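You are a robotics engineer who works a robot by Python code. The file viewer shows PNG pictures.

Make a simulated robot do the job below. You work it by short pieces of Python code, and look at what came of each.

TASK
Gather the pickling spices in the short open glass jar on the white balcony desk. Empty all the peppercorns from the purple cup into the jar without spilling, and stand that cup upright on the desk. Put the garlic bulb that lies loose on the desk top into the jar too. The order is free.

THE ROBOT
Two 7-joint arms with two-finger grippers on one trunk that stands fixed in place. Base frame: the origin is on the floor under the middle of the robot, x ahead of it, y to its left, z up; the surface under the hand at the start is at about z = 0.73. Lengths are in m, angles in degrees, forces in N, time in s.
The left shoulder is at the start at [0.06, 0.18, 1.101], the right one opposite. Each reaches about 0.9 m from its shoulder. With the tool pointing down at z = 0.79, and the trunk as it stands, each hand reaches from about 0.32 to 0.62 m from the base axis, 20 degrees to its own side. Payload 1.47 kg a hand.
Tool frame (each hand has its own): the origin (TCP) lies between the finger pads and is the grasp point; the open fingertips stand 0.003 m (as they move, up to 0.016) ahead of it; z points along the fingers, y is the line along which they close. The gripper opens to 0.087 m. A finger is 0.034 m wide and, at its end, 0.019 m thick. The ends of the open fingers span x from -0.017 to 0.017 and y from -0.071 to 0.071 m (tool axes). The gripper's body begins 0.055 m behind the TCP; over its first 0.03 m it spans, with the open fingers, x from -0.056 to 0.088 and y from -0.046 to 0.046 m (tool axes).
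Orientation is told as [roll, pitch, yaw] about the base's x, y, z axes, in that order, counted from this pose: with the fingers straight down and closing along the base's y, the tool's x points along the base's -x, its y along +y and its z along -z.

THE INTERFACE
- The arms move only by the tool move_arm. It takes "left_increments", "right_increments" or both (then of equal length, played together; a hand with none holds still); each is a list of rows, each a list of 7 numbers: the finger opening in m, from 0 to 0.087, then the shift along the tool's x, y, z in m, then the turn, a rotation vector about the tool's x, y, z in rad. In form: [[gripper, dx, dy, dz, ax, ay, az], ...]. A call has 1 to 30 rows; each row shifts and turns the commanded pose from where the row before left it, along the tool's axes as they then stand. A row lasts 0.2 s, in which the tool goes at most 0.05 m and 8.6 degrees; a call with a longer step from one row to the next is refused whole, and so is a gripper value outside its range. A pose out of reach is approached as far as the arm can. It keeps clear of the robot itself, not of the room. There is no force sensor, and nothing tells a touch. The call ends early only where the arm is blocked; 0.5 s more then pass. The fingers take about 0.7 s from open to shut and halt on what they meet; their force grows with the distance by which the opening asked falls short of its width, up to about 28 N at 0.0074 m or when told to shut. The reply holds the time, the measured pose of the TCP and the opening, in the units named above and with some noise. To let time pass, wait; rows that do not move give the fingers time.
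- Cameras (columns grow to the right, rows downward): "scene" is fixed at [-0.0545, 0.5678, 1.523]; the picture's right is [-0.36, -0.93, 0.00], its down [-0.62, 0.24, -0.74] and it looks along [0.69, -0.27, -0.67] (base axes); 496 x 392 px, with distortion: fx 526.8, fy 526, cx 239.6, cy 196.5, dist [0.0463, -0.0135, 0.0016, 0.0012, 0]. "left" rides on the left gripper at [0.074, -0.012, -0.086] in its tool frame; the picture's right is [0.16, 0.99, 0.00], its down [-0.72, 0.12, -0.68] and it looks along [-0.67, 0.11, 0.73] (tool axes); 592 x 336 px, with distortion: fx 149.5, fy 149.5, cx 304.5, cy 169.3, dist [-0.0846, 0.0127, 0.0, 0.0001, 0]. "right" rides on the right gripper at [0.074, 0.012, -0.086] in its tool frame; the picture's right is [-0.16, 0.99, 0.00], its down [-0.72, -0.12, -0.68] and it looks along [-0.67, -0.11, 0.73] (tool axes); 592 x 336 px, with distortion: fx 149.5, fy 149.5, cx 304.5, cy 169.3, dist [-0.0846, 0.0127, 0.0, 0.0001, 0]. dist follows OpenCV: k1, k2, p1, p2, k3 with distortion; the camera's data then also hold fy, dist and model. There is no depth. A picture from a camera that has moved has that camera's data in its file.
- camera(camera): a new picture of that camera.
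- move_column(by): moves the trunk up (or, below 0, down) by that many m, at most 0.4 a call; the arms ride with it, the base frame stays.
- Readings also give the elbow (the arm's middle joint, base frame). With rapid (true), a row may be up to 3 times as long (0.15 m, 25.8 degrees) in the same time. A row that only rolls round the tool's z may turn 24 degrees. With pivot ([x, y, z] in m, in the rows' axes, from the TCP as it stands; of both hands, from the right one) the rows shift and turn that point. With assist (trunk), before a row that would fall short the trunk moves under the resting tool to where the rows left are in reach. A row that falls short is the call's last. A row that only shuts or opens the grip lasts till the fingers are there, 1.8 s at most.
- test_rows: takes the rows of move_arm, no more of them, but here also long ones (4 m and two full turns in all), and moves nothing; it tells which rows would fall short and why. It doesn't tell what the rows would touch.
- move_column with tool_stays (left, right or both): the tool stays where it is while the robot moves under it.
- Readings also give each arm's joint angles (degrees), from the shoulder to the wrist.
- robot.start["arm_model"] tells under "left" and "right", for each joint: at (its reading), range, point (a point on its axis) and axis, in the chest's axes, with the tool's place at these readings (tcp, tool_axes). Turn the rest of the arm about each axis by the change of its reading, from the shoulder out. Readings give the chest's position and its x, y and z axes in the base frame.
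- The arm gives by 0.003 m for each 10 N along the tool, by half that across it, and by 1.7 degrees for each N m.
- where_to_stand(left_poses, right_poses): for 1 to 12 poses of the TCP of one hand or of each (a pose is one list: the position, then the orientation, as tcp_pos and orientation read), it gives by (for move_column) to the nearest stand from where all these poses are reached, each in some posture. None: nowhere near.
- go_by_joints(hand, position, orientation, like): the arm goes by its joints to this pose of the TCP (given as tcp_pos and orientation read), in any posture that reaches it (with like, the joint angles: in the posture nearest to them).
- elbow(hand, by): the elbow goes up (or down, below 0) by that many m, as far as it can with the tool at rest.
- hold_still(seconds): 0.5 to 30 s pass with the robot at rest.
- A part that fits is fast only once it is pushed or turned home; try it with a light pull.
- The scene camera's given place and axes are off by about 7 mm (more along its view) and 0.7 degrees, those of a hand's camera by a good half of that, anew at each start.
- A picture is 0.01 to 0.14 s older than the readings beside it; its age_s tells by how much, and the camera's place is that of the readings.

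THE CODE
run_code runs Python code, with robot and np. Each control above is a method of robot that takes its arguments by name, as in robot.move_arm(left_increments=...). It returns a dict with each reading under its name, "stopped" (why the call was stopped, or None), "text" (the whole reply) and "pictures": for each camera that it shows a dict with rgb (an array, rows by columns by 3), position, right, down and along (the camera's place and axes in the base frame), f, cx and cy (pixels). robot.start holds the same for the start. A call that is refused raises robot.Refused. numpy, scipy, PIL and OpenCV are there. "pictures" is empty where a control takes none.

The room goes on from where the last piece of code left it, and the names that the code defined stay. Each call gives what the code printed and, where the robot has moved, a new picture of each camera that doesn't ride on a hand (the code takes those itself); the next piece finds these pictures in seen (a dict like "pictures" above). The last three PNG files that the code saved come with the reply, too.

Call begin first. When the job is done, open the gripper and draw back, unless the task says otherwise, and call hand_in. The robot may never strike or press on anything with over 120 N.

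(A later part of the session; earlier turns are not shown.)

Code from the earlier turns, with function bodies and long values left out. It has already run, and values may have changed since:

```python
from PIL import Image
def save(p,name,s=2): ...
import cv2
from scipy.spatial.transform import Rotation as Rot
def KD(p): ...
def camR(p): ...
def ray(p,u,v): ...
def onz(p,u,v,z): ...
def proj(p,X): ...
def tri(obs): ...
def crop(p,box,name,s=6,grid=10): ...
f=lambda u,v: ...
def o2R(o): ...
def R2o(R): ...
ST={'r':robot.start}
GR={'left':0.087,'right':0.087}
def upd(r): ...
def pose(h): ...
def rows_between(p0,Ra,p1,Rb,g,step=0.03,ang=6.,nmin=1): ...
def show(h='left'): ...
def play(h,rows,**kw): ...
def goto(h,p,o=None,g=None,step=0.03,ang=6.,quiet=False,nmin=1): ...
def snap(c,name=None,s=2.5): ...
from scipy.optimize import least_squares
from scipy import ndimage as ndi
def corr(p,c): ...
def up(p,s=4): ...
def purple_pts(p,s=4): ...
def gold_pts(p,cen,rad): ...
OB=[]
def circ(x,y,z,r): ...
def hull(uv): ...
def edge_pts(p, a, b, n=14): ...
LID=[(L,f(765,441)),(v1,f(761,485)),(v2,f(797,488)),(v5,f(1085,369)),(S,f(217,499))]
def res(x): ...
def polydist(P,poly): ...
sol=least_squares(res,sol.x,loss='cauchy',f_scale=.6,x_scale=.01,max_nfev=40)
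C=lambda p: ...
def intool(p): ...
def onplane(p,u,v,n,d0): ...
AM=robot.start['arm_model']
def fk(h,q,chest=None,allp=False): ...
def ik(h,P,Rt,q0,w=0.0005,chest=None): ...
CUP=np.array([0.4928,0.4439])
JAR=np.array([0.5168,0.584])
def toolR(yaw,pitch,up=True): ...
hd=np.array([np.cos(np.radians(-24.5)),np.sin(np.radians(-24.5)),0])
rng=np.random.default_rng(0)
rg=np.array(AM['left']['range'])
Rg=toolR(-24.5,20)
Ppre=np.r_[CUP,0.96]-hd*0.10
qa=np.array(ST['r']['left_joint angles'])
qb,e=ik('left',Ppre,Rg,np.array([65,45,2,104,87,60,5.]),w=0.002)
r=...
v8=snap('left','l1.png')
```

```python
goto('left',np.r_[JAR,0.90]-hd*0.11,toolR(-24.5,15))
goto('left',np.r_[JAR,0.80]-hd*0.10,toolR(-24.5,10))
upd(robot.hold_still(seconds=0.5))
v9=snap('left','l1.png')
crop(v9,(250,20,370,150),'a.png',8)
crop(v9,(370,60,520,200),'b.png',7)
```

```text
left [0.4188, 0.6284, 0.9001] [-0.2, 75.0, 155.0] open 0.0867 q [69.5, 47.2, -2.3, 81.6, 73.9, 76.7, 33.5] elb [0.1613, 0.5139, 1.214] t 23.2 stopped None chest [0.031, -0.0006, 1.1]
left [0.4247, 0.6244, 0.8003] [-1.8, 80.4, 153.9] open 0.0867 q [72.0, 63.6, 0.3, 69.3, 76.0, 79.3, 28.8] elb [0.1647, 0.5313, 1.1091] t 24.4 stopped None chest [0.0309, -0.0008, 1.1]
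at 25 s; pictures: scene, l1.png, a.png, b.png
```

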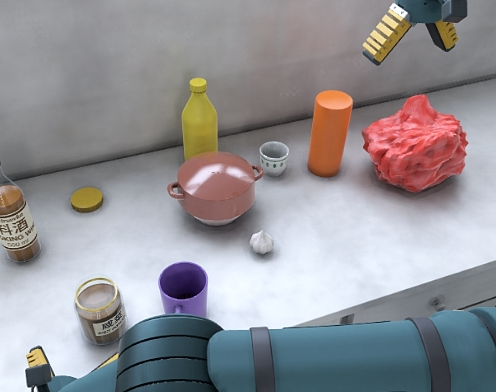

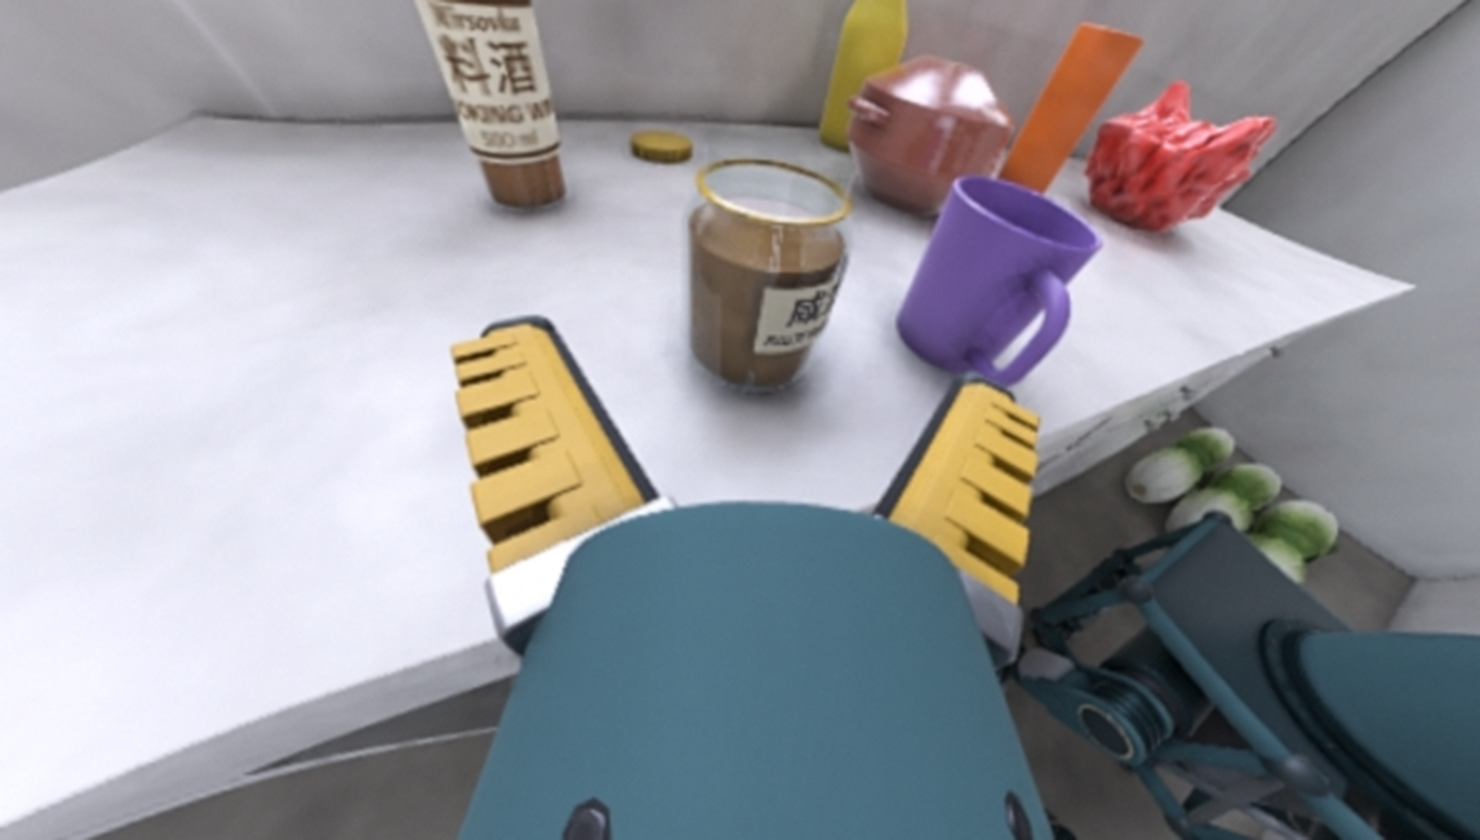

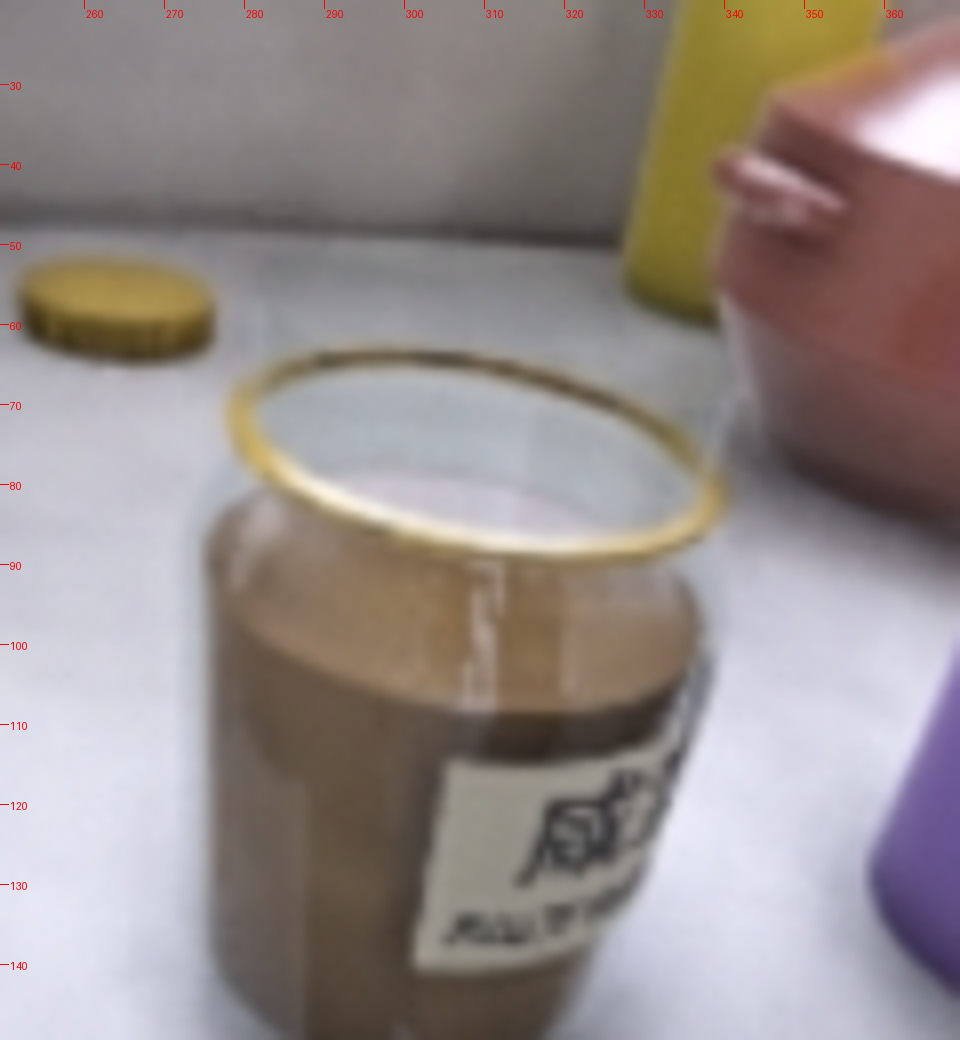

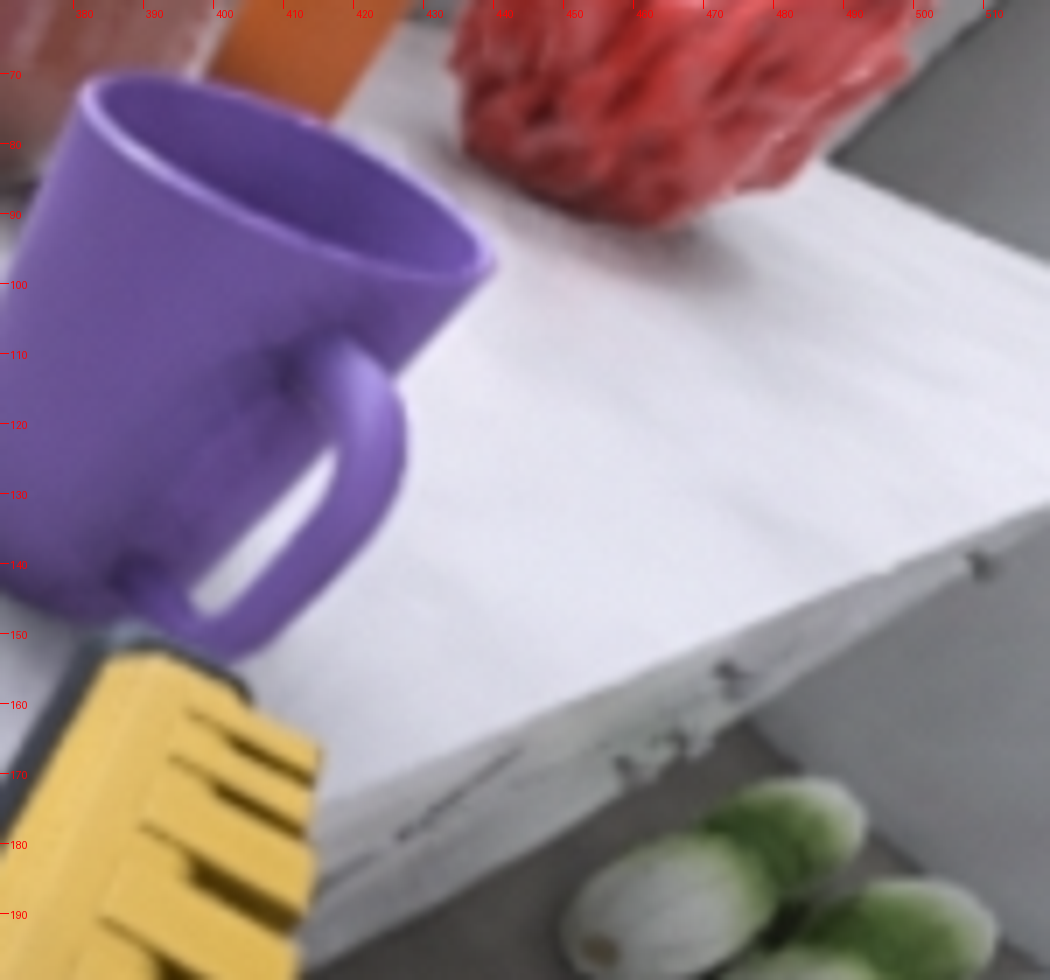

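```python
def avg(c,n=8):
    ps=[robot.camera(camera=c) for i in range(n)]; upd(ps[-1])
    p=dict(ps[-1]['pictures'][c]); p['rgb']=np.mean([np.asarray(r['pictures'][c]['rgb'],float) for r in ps],0)
    p['position']=np.mean([r['pictures'][c]['position'] for r in ps],0); p['cam']=c
    if c!='scene':
        p['tcp']=(np.mean([r[c+'_tcp_pos'] for r in ps],0),Rot.from_matrix([o2R(r[c+'_orientation']) for r in ps]).mean().as_matrix())
    return p
def overlay(p,curves,box,s=8,img=None,col=(0,255,0),dots=False):
    a=np.asarray(p['rgb'] if img is None else img).astype(np.float32)[box[1]:box[3],box[0]:box[2]]
    im=np.clip(cv2.resize(a,None,fx=s,fy=s,interpolation=cv2.INTER_CUBIC),0,255).astype(np.uint8).copy()
    for c in curves:
        uv=(proj(C(p),c)-box[:2]+.5)*s-.5
        if dots or len(uv)<3:
            for u in uv[::(4 if len(uv)>20 else 1)]: cv2.circle(im,(int(u[0]),int(u[1])),2,col,-1)
        else: cv2.polylines(im,[uv.astype(np.int32)],False,col,1)
    return im
def enh(p,g=5,sg=5):
    a=np.asarray(p['rgb']).astype(float); return 128+g*(a-ndi.gaussian_filter(a,(sg,sg,0)))
a9=avg('left'); aS=avg('scene')
box=(265,35,355,115)
cs=[circ(*JAR,.8246,.032),circ(*JAR,.836,.031)]
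Image.fromarray(np.hstack([overlay(a9,[],box,9,enh(a9)),overlay(a9,cs,box,9,enh(a9),dots=True)])).save('a.png')
box=(62,262,135,352)
Image.fromarray(np.hstack([overlay(aS,[],box,10,enh(aS)),overlay(aS,cs,box,10,enh(aS),dots=True)])).save('b.png')
print([ (np.round(np.linalg.norm(onplane(C(a9),u,v,[.415,.91,0],np.r_[CUP,0]@[.415,.91,0])[:2]-CUP),4),np.round(onplane(C(a9),u,v,[.415,.91,0],np.r_[CUP,0]@[.415,.91,0])[2],4)) for u,v in [(416,113),(422,118),(422,126),(415,139),(404,150),(397,149),(389,143)]])
```

```text
Traceback (most recent call last):
  File "code13", line 20, in <module>
    a9=avg('left'); aS=avg('scene')
  File "code13", line 7, in avg
    p['tcp']=(np.mean([r[c+'_tcp_pos'] for r in ps],0),Rot.from_matrix([o2R(r[c+'_orientation']) for r in ps]).mean().as_matrix())
                       ~^^^^^^^^^^^^^^
KeyError: 'left_tcp_pos'
at 25 s; pictures: none, as the robot has not moved
```

```python
def avg(c,n=8):
    ps=[robot.camera(camera=c) for i in range(n)]
    p=dict(ps[-1]['pictures'][c]); p['rgb']=np.mean([np.asarray(r['pictures'][c]['rgb'],float) for r in ps],0)
    p['position']=np.mean([r['pictures'][c]['position'] for r in ps],0); p['cam']=c
    if c!='scene': p['tcp']=pose(c)
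    return p
a9=avg('left'); aS=avg('scene')
box=(265,35,355,115)
cs=[circ(*JAR,.8246,.032),circ(*JAR,.836,.031)]
Image.fromarray(np.hstack([overlay(a9,[],box,9,enh(a9)),overlay(a9,cs,box,9,enh(a9),dots=True)])).save('a.png')
box=(62,262,135,352)
Image.fromarray(np.hstack([overlay(aS,[],box,10,enh(aS)),overlay(aS,cs,box,10,enh(aS),dots=True)])).save('b.png')
print([ (np.round(np.linalg.norm(onplane(C(a9),u,v,[.415,.91,0],np.r_[CUP,0]@[.415,.91,0])[:2]-CUP),4),np.round(onplane(C(a9),u,v,[.415,.91,0],np.r_[CUP,0]@[.415,.91,0])[2],4)) for u,v in [(416,113),(422,118),(422,126),(415,139),(404,150),(397,149),(389,143)]])
```

```text
[(np.float64(0.0489), np.float64(0.809)), (np.float64(0.0621), np.float64(0.8111)), (np.float64(0.0704), np.float64(0.8058)), (np.float64(0.0762), np.float64(0.7904)), (np.float64(0.0755), np.float64(0.7699)), (np.float64(0.0649), np.float64(0.7607)), (np.float64(0.0442), np.float64(0.7523))]
at 25 s; pictures: a.png, b.png
```

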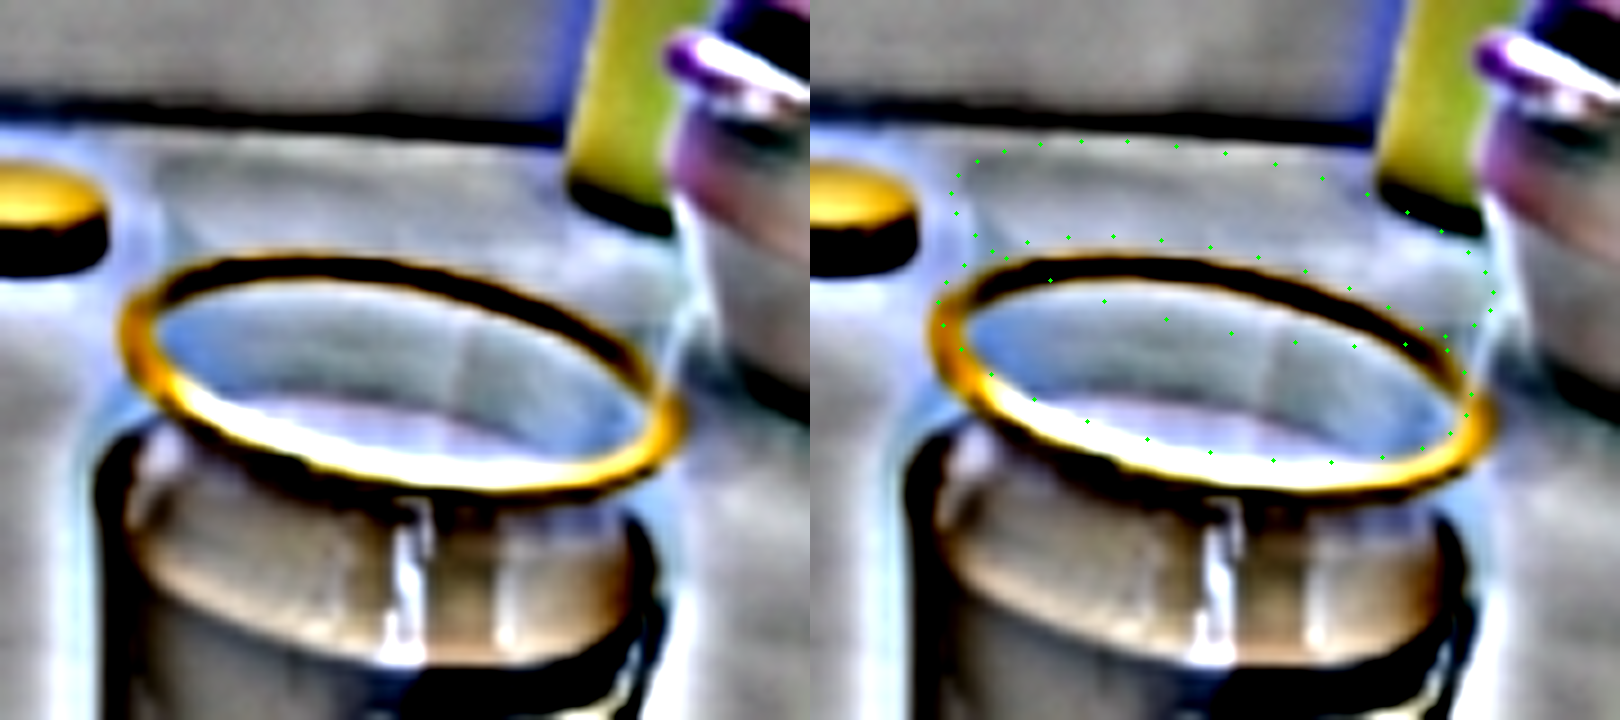

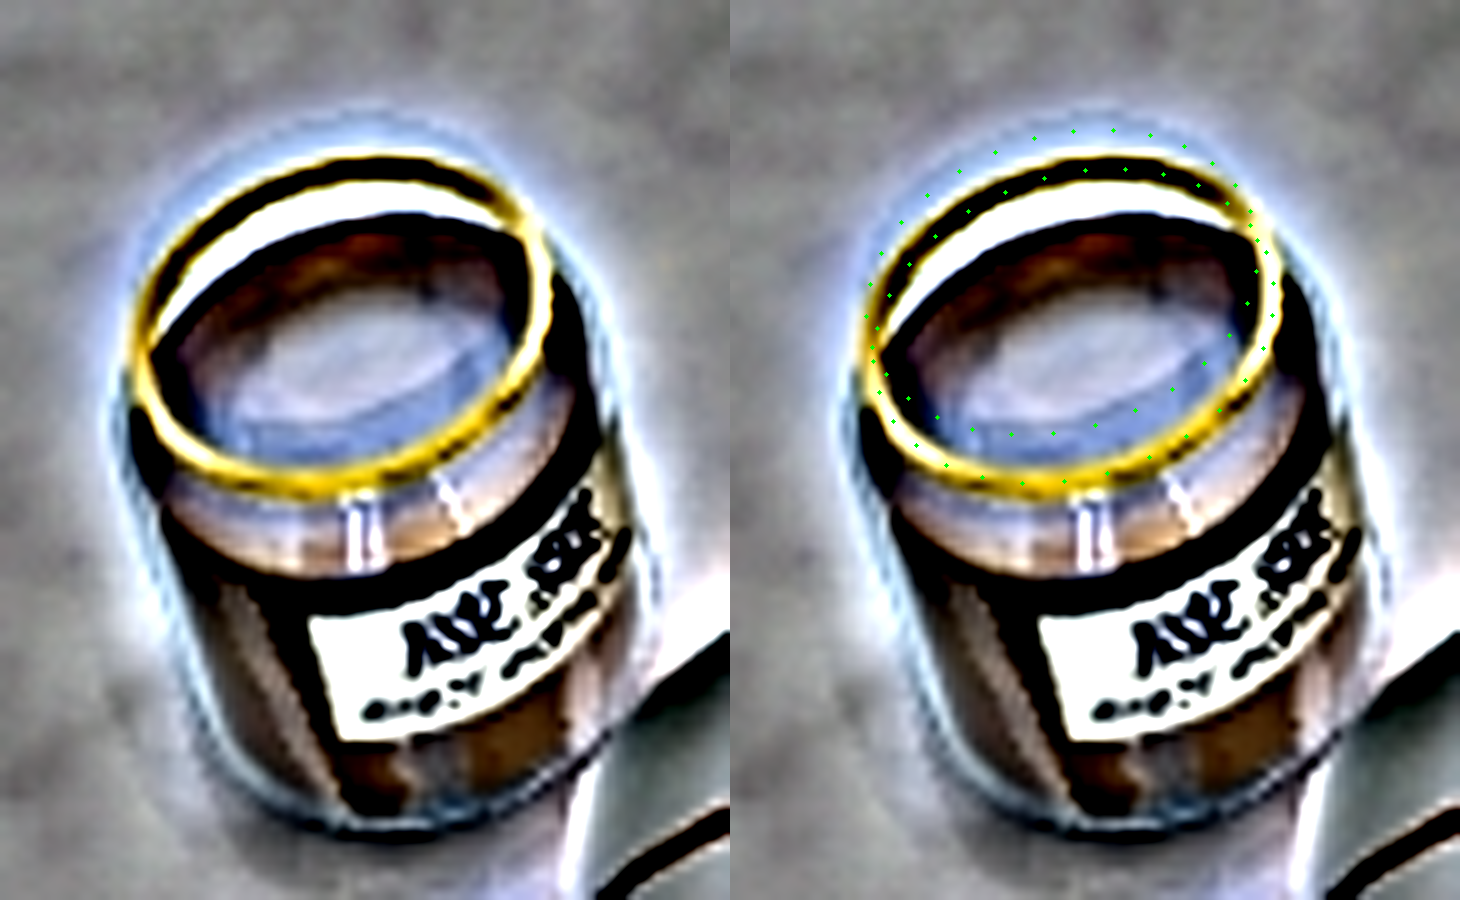

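```python
a9['rgb']=a9['rgb']
goto('left',np.r_[JAR,0.87]-hd*0.14,toolR(-24.5,20),g=0.04)
goto('left',np.r_[CUP,0.86]-hd*0.13,Rg,g=0.011)
upd(robot.hold_still(seconds=0.7)); show()
a10=avg('left',3); save(a10,'l1.png',2.5)
crop(a10,(260,110,350,210),'a.png',10)
```

```text
left [0.3893, 0.6419, 0.8703] [0.1, 70.0, 155.7] open 0.0411 q [70.9, 49.3, -4.5, 79.5, 71.1, 75.5, 33.3] elb [0.1549, 0.5165, 1.1994] t 26.2 stopped None chest [0.0308, -0.001, 1.1]
left [0.3721, 0.4996, 0.8593] [-0.1, 70.0, 155.6] open 0.0131 q [70.1, 40.9, -1.3, 111.5, 79.6, 65.7, 10.0] elb [0.1493, 0.5027, 1.2496] t 27.6 stopped None chest [0.031, -0.0006, 1.1]
left [0.372, 0.4996, 0.8593] [0.1, 70.0, 155.6] open 0.0131 q [70.0, 40.9, -1.3, 111.4, 79.4, 65.8, 10.2] elb [0.1493, 0.5027, 1.2496] t 28.3 stopped None chest [0.031, -0.0007, 1.1]
at 28 s; pictures: scene, l1.png, a.png
```

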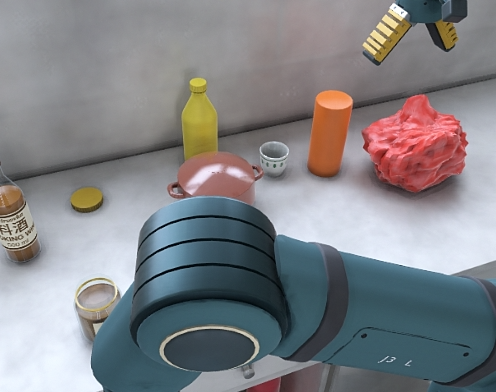

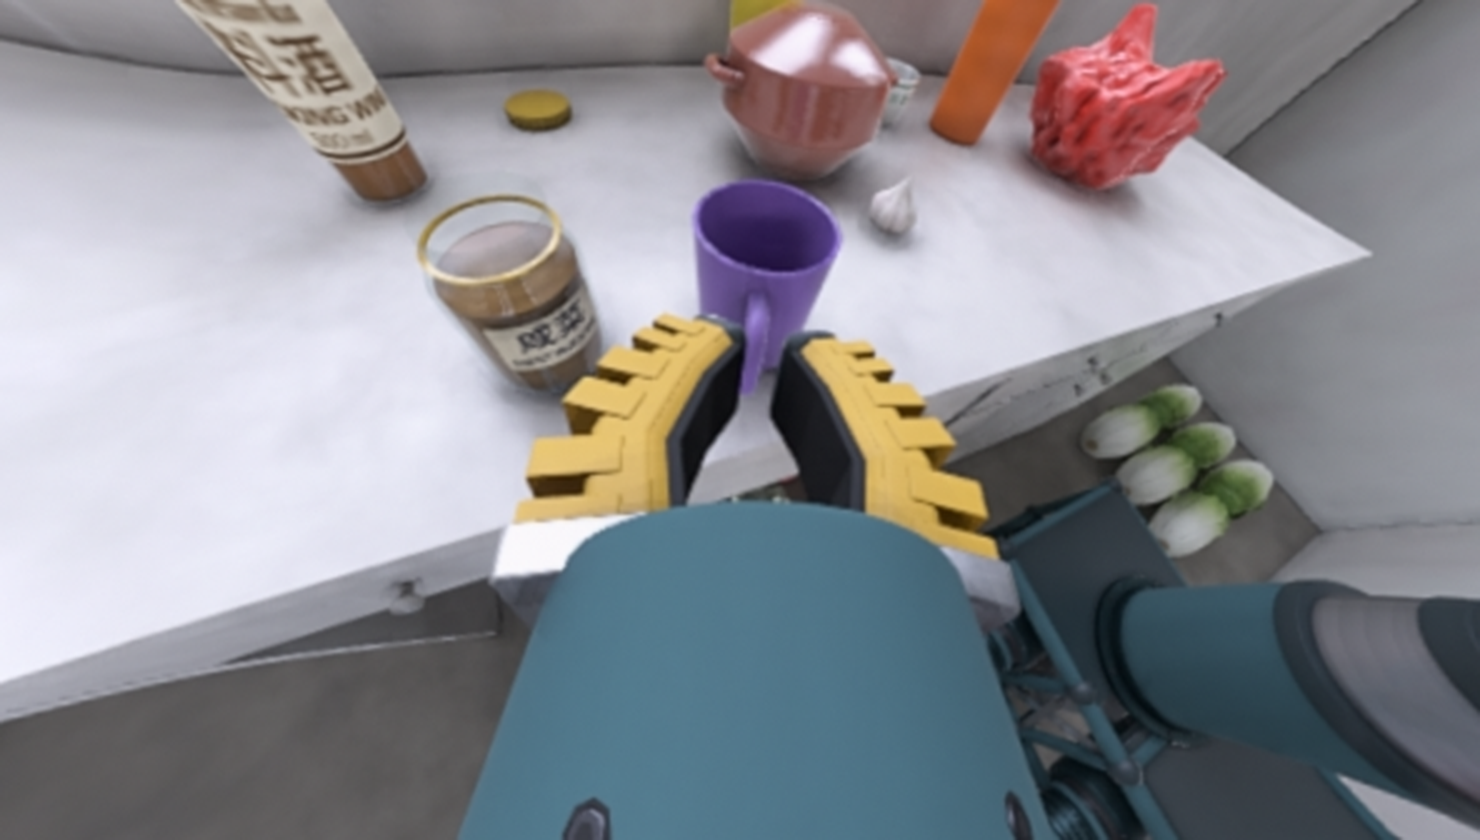

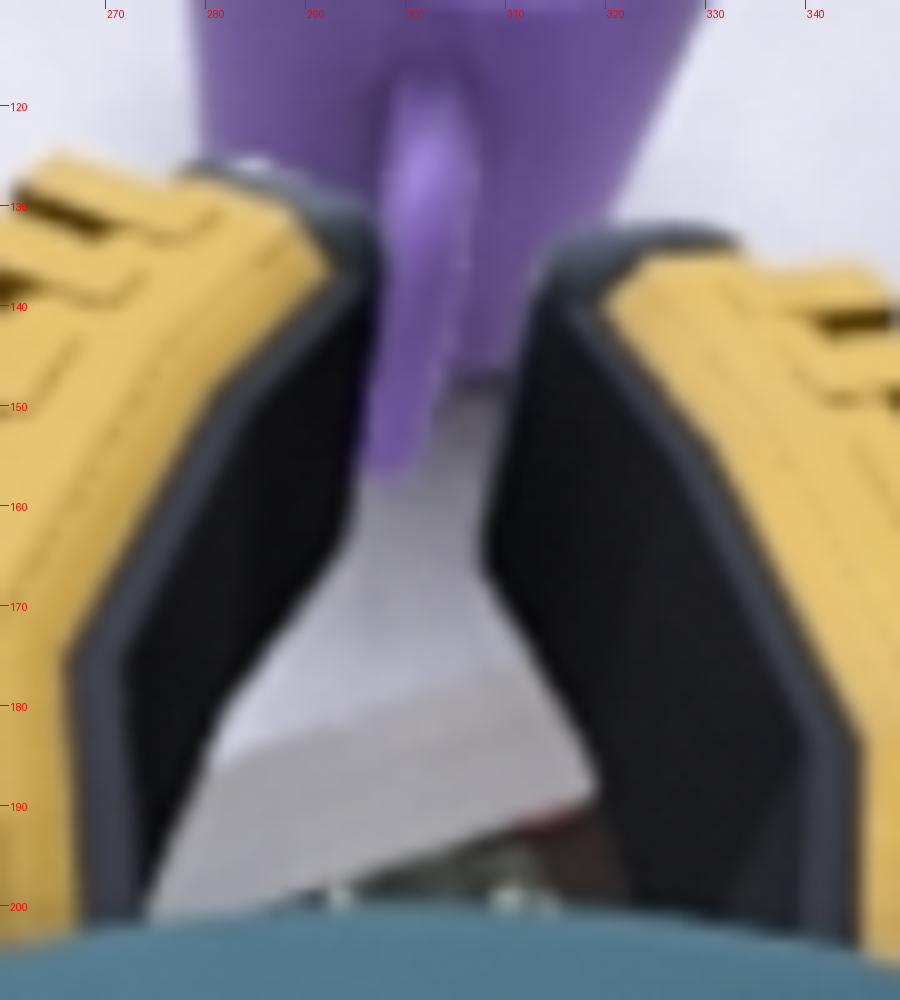

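```python
def toolcam(h='left'):
    sgn=-1 if h=='left' else 1
    return intool(a10)
tl=intool(a10); print(tl['position'],tl['along'])
for uv in [(296.5,137),(285,150),(272,175),(273,201),(315,138),(327,155),(339.5,182),(339,202)]:
    print(uv,onplane(tl,*uv,[1,0,0],0.017))
for uv in [(294.5,163),(282,181),(274,200),(307.5,165),(319,186)]:
    print('low',uv,onplane(tl,*uv,[1,0,0],-0.017))
tiles=[];FP={}
for g in [0.0,0.03,0.05,0.07]:
    GR['left']=g
    play('left',[[g,0,0,0,0,0,0]]*3); show()
    p=snap('left'); FP[g]=p
    crop(p,(190,105,420,215),'t.png',4); tiles.append(np.asarray(Image.open('t.png')))
Image.fromarray(np.vstack([np.hstack(tiles[:2]),np.hstack(tiles[2:])])).save('a.png')
```

```text
[ 0.0713 -0.011  -0.0874] [-0.6833  0.1129  0.7214]
(296.5, 137) [ 0.017  -0.0074  0.0007]
(285, 150) [ 0.017  -0.0137 -0.0154]
(272, 175) [ 0.017  -0.0182 -0.0367]
(273, 201) [ 0.017  -0.0156 -0.0515]
(315, 138) [0.017  0.0055 0.0027]
(327, 155) [ 0.017   0.0121 -0.0151]
(339.5, 182) [ 0.017   0.0162 -0.0366]
(339, 202) [ 0.017   0.0138 -0.0491]
low (294.5, 163) [-0.017  -0.0054  0.0124]
low (282, 181) [-0.017  -0.0142 -0.0102]
low (274, 200) [-0.017  -0.0179 -0.0282]
low (307.5, 165) [-0.017   0.0063  0.0118]
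low (319, 186) [-0.017   0.0151 -0.0114]
left [0.372, 0.4997, 0.8593] [0.1, 70.0, 155.6] open 0.0 q [70.0, 40.9, -1.3, 111.4, 79.4, 65.8, 10.2] elb [0.1493, 0.5027, 1.2496] t 29.4 stopped None chest [0.031, -0.0007, 1.1]
left [0.372, 0.4997, 0.8593] [0.1, 70.0, 155.6] open 0.0315 q [70.0, 40.9, -1.3, 111.4, 79.4, 65.8, 10.2] elb [0.1493, 0.5027, 1.2496] t 30.6 stopped None chest [0.031, -0.0007, 1.1]
left [0.372, 0.4997, 0.8593] [0.1, 70.0, 155.6] open 0.0512 q [70.0, 40.9, -1.3, 111.4, 79.4, 65.8, 10.2] elb [0.1493, 0.5027, 1.2496] t 31.8 stopped None chest [0.031, -0.0007, 1.1]
left [0.372, 0.4997, 0.8593] [0.1, 70.0, 155.6] open 0.0708 q [70.0, 40.9, -1.3, 111.4, 79.4, 65.8, 10.2] elb [0.1493, 0.5027, 1.2496] t 33.0 stopped None chest [0.031, -0.0007, 1.1]
at 33 s; pictures: scene, t.png, a.png
```

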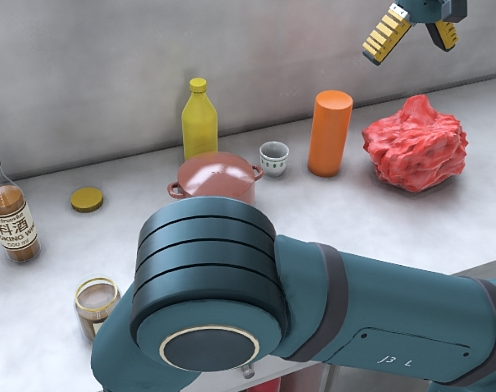

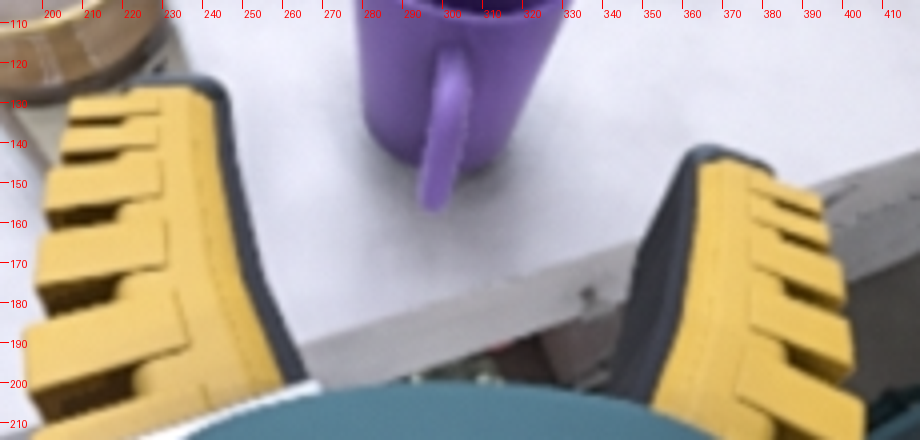

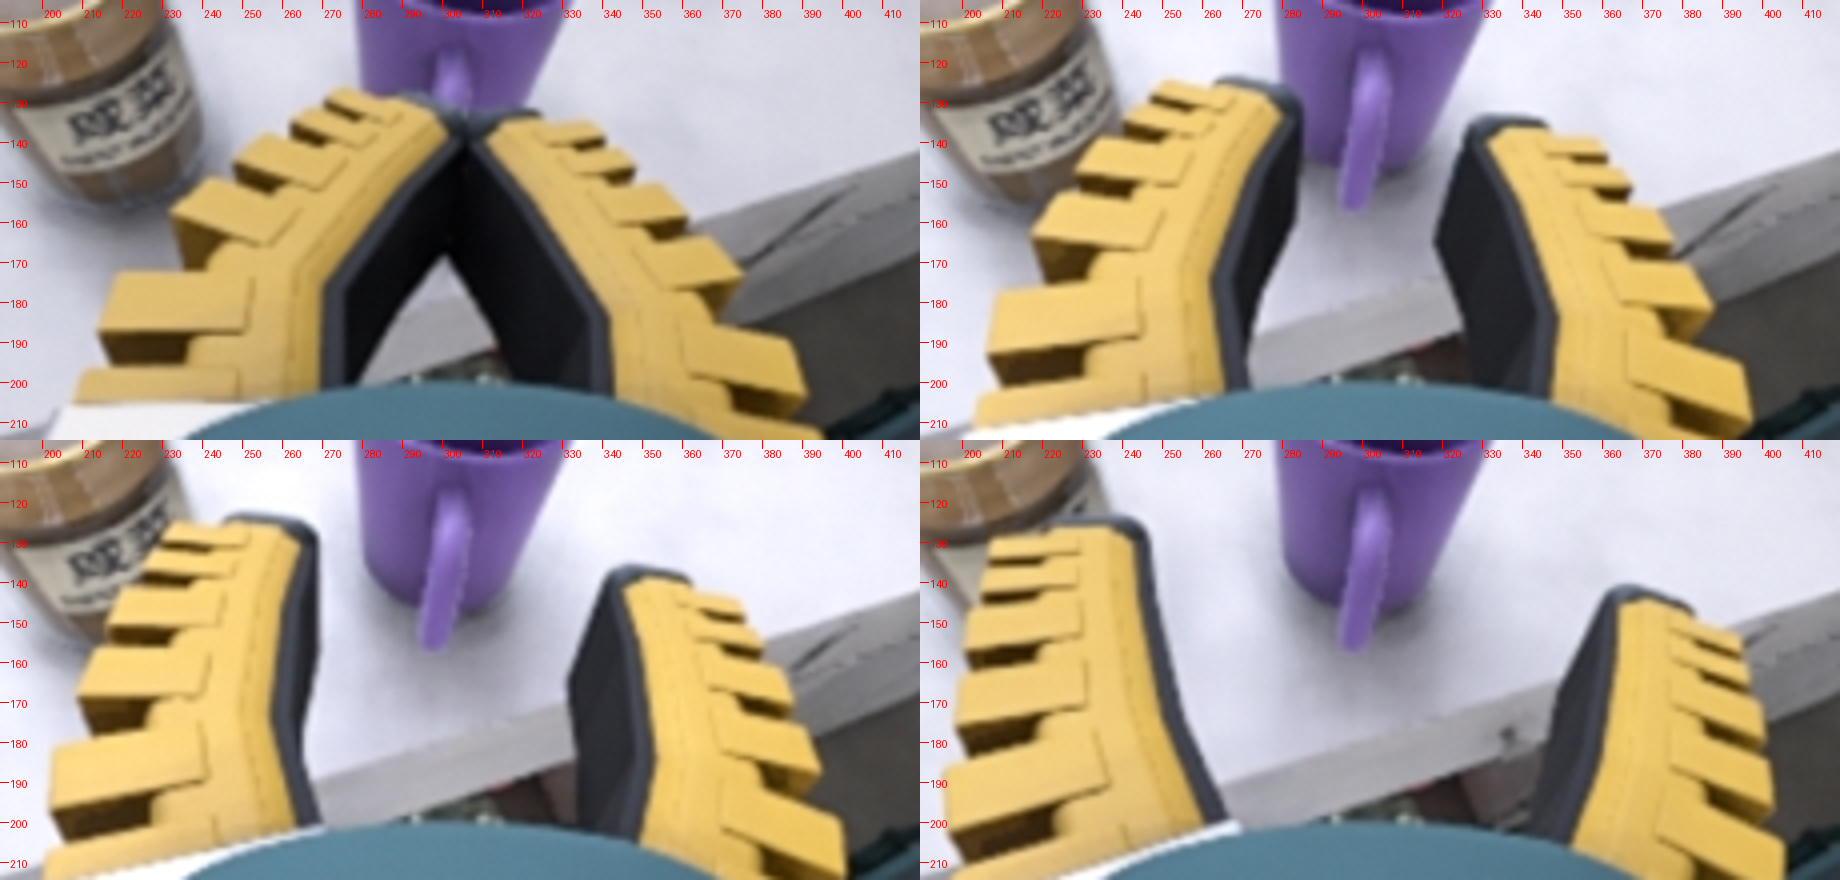

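```python
tl=intool(FP[0.07])
def fpt(u,v):
    w=0.017
    for i in range(5):
        X=onplane(tl,u,v,[1,0,0],w); w=np.interp(X[2],[-0.05,0.012],[0.017,0.012])
    return X
for uv in [(246.5,130),(248.5,148),(254,172),(265,200),(362,144),(361,160),(357.5,183),(350,203)]: print(uv,fpt(*uv))
tl=intool(v8)
for uv in [(548,320),(600,405),(657,497),(957,377),(918,445),(877,513)]: print(uv,fpt(*f(*uv)))
# refit with the side views
OB2=OB[1:]+[(v8,purple_pts(v8),np.zeros((0,2))),(a9,purple_pts(a9),None),(a10,purple_pts(a10),None)]
def gold2(p):
    c=proj(C(p),circ(*JAR,.8235,.032))[::3]; cen=c.mean(0); a=np.asarray(p['rgb']).astype(np.float32)
    sc=(a[...,1]-a[...,2])-1.0*(a[...,0]-a[...,1]); t=np.roll(c,-1,0)-np.roll(c,1,0); n=np.c_[-t[:,1],t[:,0]]; n/=np.linalg.norm(n,axis=1)[:,None]; pts=[]
    for ci,ni in zip(c,n):
        P=ci+np.linspace(-4,4,41)[:,None]*ni; s=ndi.map_coordinates(sc,[P[:,1],P[:,0]],order=3); i=s.argmax()
        if s[i]>14 and 0<i<40: pts.append(P[i])
    return np.array(pts)
OB=[(p,a,b if b is not None else gold2(p)) for p,a,b in OB2]
LID+= [(v8,f(553,207)),(a9,f(661,146)),(a10,f(538,110))]
sol=least_squares(res,sol.x,loss='cauchy',f_scale=.6,x_scale=.01,max_nfev=40); x=sol.x
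print('cl',x[:6],'cs',x[6:12]);print('jar',x[12:16],'cup',x[16:21],'zd',x[21],'edge',x[22:25],'lid',x[25:]);print(np.median(np.abs(sol.fun)))
CL,CS=x[:6].copy(),x[6:12].copy(); X0=x.copy()
cs=[circ(*x[12:16]),circ(x[12],x[13],x[14]+.012,.0305),circ(*x[16:20]),circ(x[16],x[17],x[21]+.002,x[20])]
Image.fromarray(overlay(a9,cs,(260,40,450,165),8,dots=True)).save('a.png')
Image.fromarray(overlay(a10,cs,(155,55,345,165),8,dots=True)).save('b.png')
```

```text
(246.5, 130) [ 0.0122 -0.0437  0.0093]
(248.5, 148) [ 0.0141 -0.0358 -0.0139]
(254, 172) [ 0.0158 -0.0274 -0.0349]
(265, 200) [ 0.017  -0.0189 -0.0514]
(362, 144) [0.012  0.0459 0.0122]
(361, 160) [ 0.0139  0.037  -0.0116]
(357.5, 183) [ 0.0158  0.0272 -0.0349]
(350, 203) [ 0.0169  0.0192 -0.0491]
(548, 320) [ 0.0122 -0.0634  0.0092]
(600, 405) [ 0.0151 -0.0369 -0.0269]
(657, 497) [ 0.017  -0.0202 -0.05  ]
(957, 377) [0.0124 0.0625 0.0076]
(918, 445) [ 0.0153  0.0353 -0.0285]
(877, 513) [ 0.017   0.0195 -0.0494]
cl [ 0.0013  0.0022  0.0011 -0.017  -0.0022  0.005 ] cs [ 0.0049  0.0023 -0.0151 -0.0028  0.0086 -0.0163]
jar [0.5169 0.5835 0.8224 0.0321] cup [0.4921 0.4427 0.8257 0.0419 0.0351] zd 0.7316398482530959 edge [0.4011 0.001  0.9972] lid [0.8626 0.5614 0.7303]
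0.32550821938710645
at 33 s; pictures: a.png, b.png
```

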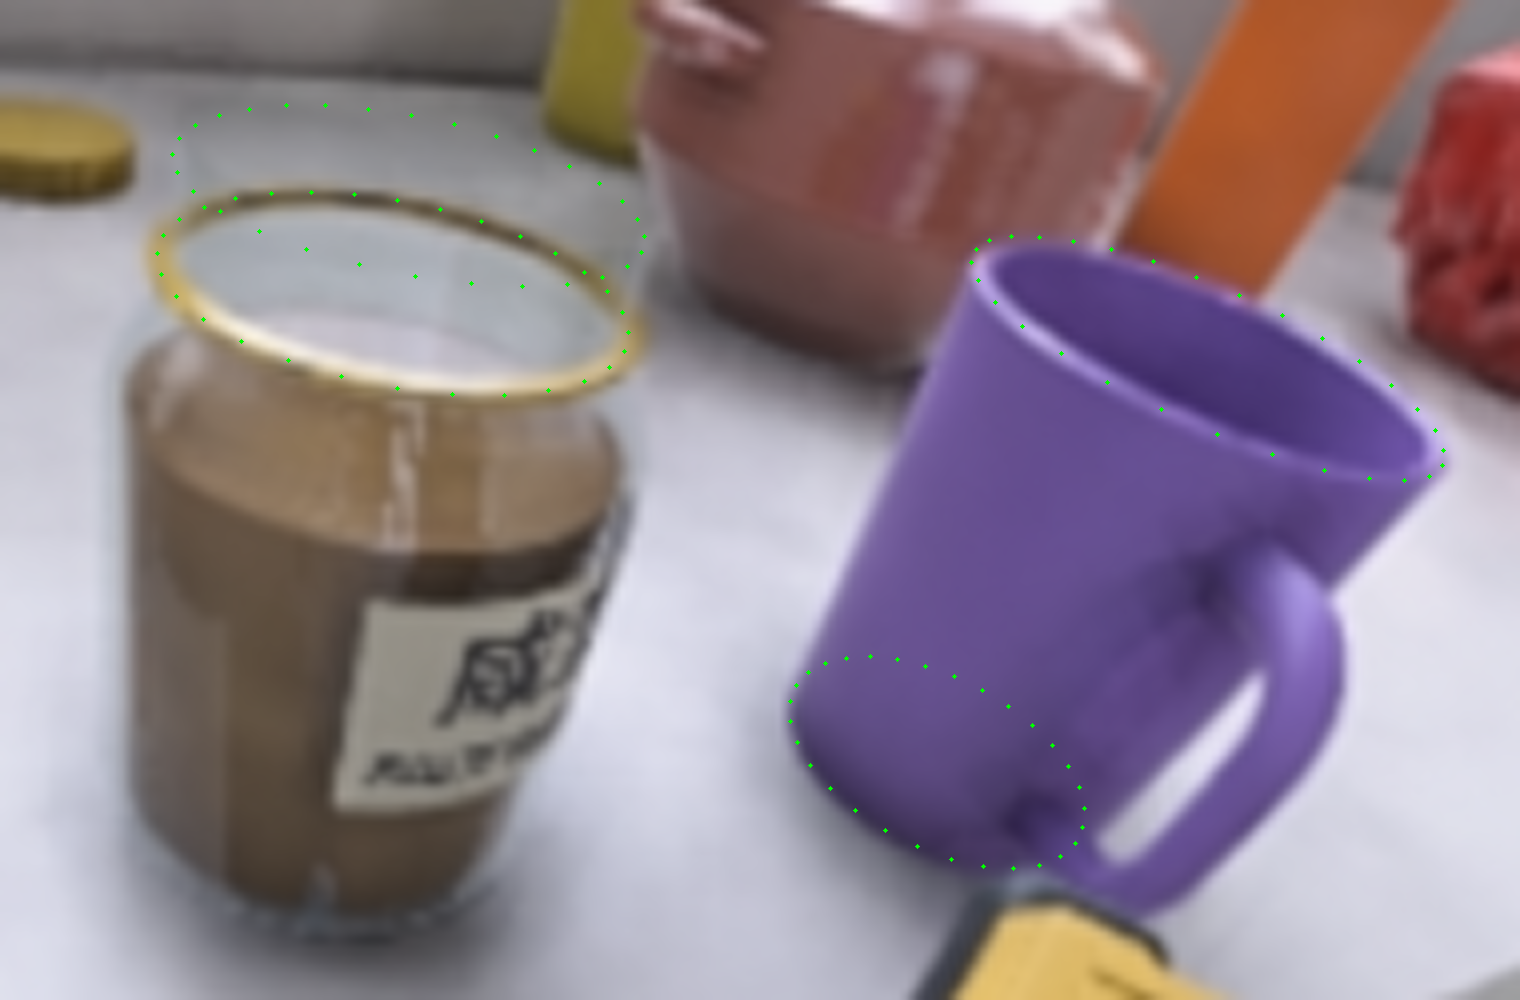

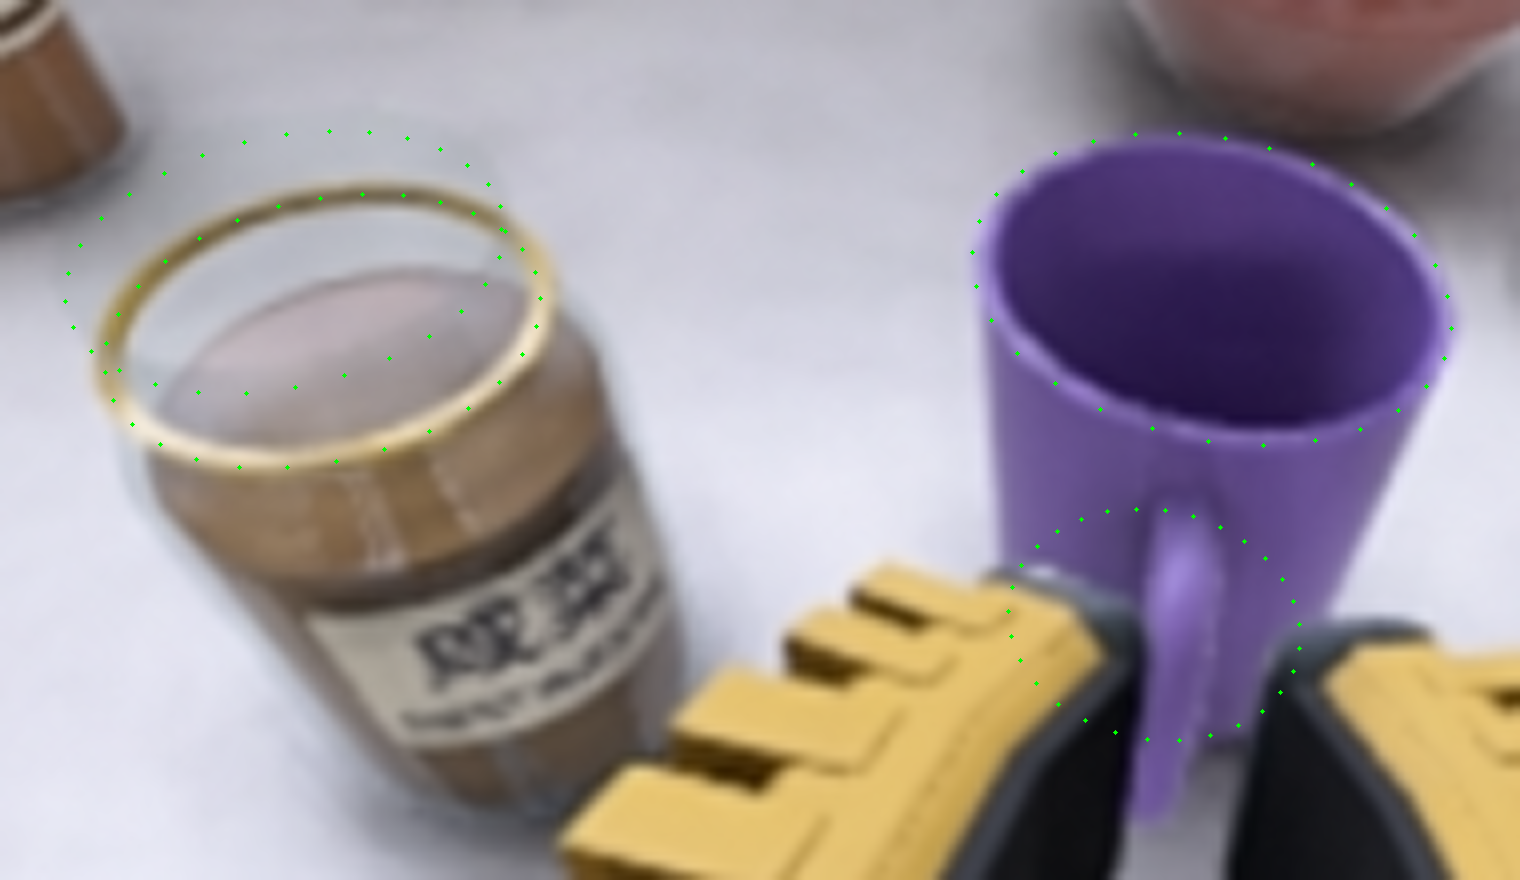

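```python
CUP=X0[16:18].copy(); JAR=X0[12:14].copy(); ZD=0.732
goto('left',Ppre,Rg,g=0.087)
r=upd(robot.go_by_joints(hand='left',position=[0.42,0.50,1.0],orientation=[0,0,0],like=[29.8,17.3,-8.4,104.0,-18.4,48.1,-26.7])); show()
goto('left',np.r_[CUP,0.93],[0,0,-45])
goto('left',np.r_[CUP,0.865],[0,0,-45],step=0.02)
upd(robot.hold_still(seconds=0.5)); show()
p=snap('left')
cs=[circ(*X0[12:16]),circ(*X0[16:20])]
Image.fromarray(overlay(p,cs,(150,0,460,220),5,dots=True)).save('a.png')
print(robot.test_rows(left_increments=[[0.087,0,0,0.04,0,0,0],[0.087,0,0,0,0,0,-1.44],[0.087,0,0,0,0,0,-1.44]])['text'])
```

```text
left [0.402, 0.4852, 0.9603] [0.2, 69.9, 155.6] open 0.0869 q [65.2, 26.3, 0.1, 117.8, 79.8, 63.3, 20.0] elb [0.1412, 0.4526, 1.3306] t 34.3 stopped None chest [0.031, -0.0006, 1.1]
left [0.42, 0.4998, 0.9993] [0.0, 0.0, 0.1] open 0.0869 q [30.3, 17.2, -7.9, 104.0, -18.3, 47.9, -26.5] elb [0.1819, 0.3668, 1.3909] t 37.3 stopped None chest [0.031, -0.0007, 1.1]
left [0.4909, 0.444, 0.9303] [-0.3, 0.0, -45.1] open 0.0869 q [29.7, 29.6, 0.8, 100.2, -26.4, 43.4, -55.9] elb [0.2479, 0.381, 1.3462] t 39.3 stopped None chest [0.031, -0.0007, 1.1]
left [0.4931, 0.4416, 0.8646] [0.3, 0.2, -45.2] open 0.0869 q [29.9, 36.8, -1.4, 100.1, -28.9, 35.8, -53.4] elb [0.2767, 0.3901, 1.3094] t 40.5 stopped None chest [0.0313, -0.0005, 1.0999]
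left [0.493, 0.4408, 0.865] [0.3, 0.2, -45.2] open 0.0869 q [29.9, 36.8, -1.5, 100.2, -28.9, 35.8, -53.4] elb [0.2767, 0.3901, 1.3094] t 41.0 stopped None chest [0.031, -0.0007, 1.1]
every row is in reach
at 41 s; pictures: scene, a.png
```

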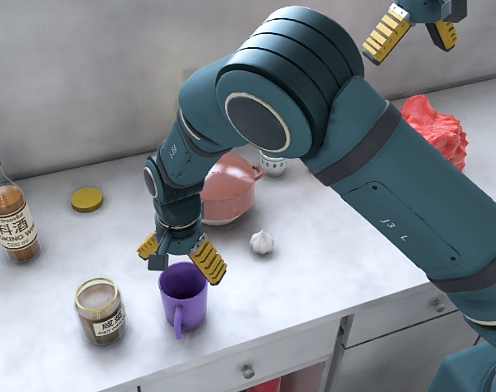

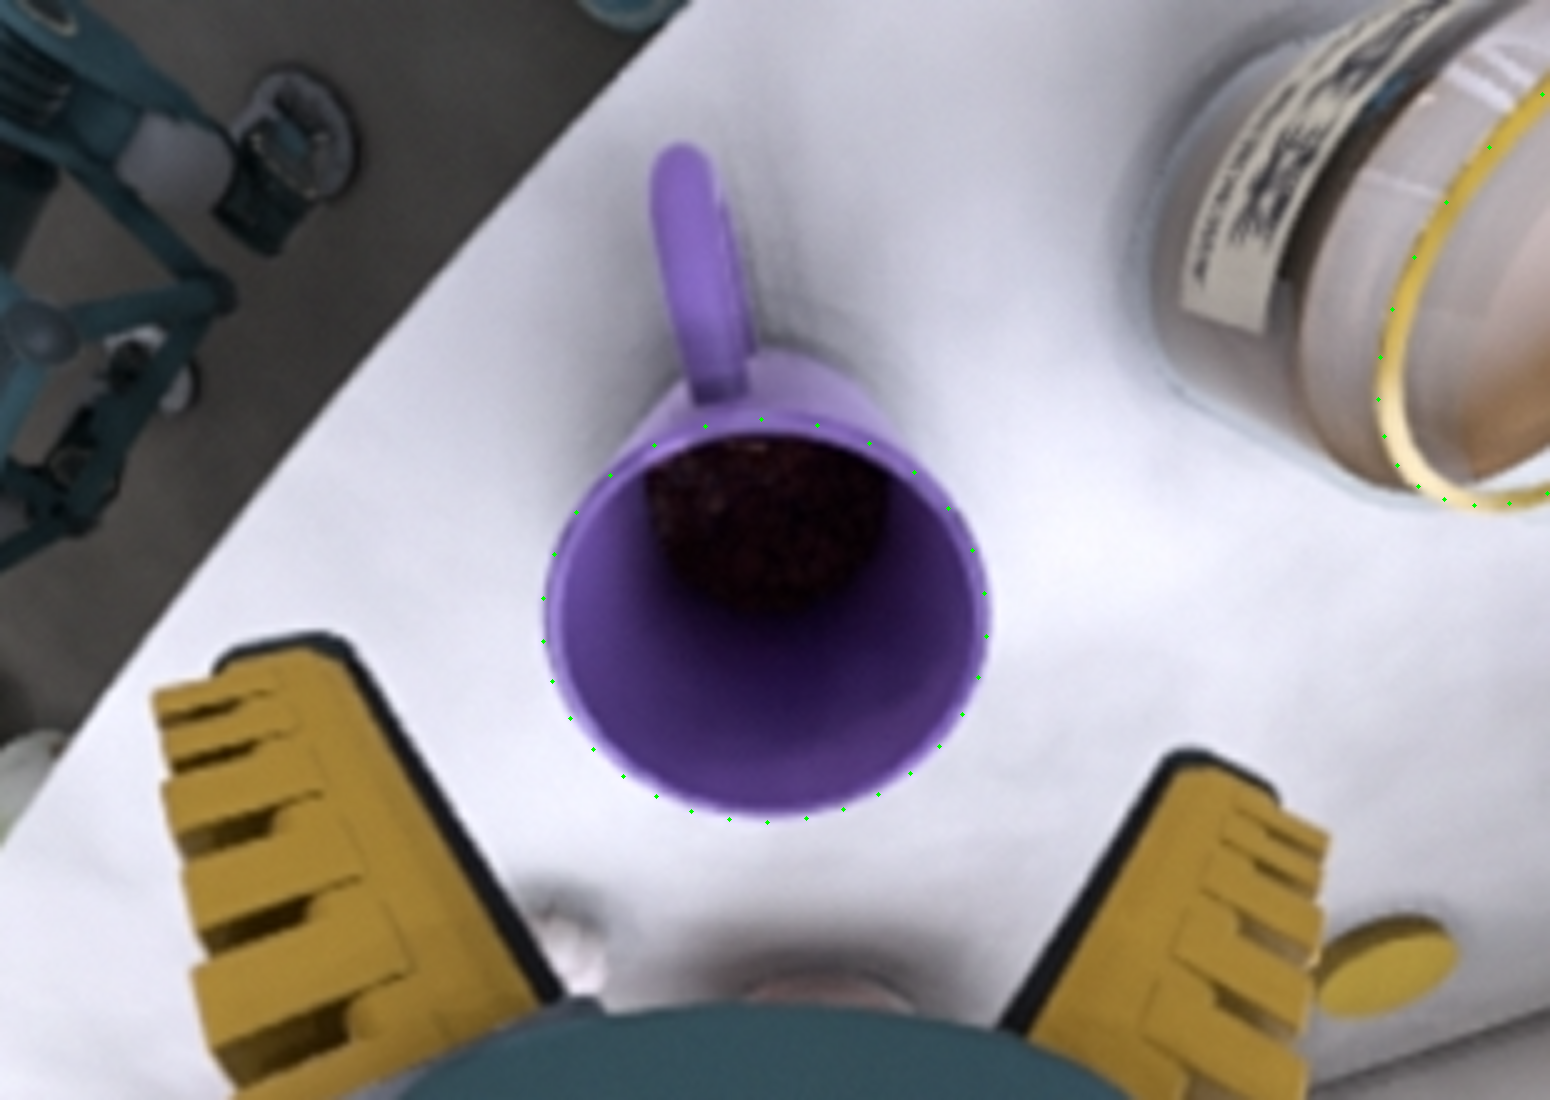

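```python
goto('left',np.r_[CUP+[0.0003,0.0005],0.825],[0,0,-45],step=0.01)
def grip(h,g,n=3):
    GR[h]=g; r=play(h,[[g,0,0,0,0,0,0]]*n); print('asked',g,'->',r[h+'_opening'],r[h+'_tcp_pos'],r[h+'_orientation']); return r
for g in [0.078,0.073,0.068]:
    r=grip('left',g)
    if r['left_opening']-g>0.003: break
p=snap('left')
Image.fromarray(overlay(p,cs,(150,0,460,220),5,dots=True)).save('a.png')
```

```text
left [0.49, 0.4453, 0.8246] [0.0, -0.2, -45.1] open 0.0869 q [31.2, 41.6, -2.2, 98.9, -29.6, 31.9, -53.5] elb [0.2915, 0.3949, 1.2868] t 42.5 stopped None chest [0.031, -0.0009, 1.1]
asked 0.078 -> 0.0784 [0.4903, 0.4457, 0.8248] [0.0, -0.2, -45.1]
asked 0.073 -> 0.0745 [0.4902, 0.4457, 0.8247] [0.0, -0.2, -45.1]
asked 0.068 -> 0.0712 [0.4913, 0.4441, 0.8248] [0.1, -0.2, -45.1]
at 46 s; pictures: scene, a.png
```

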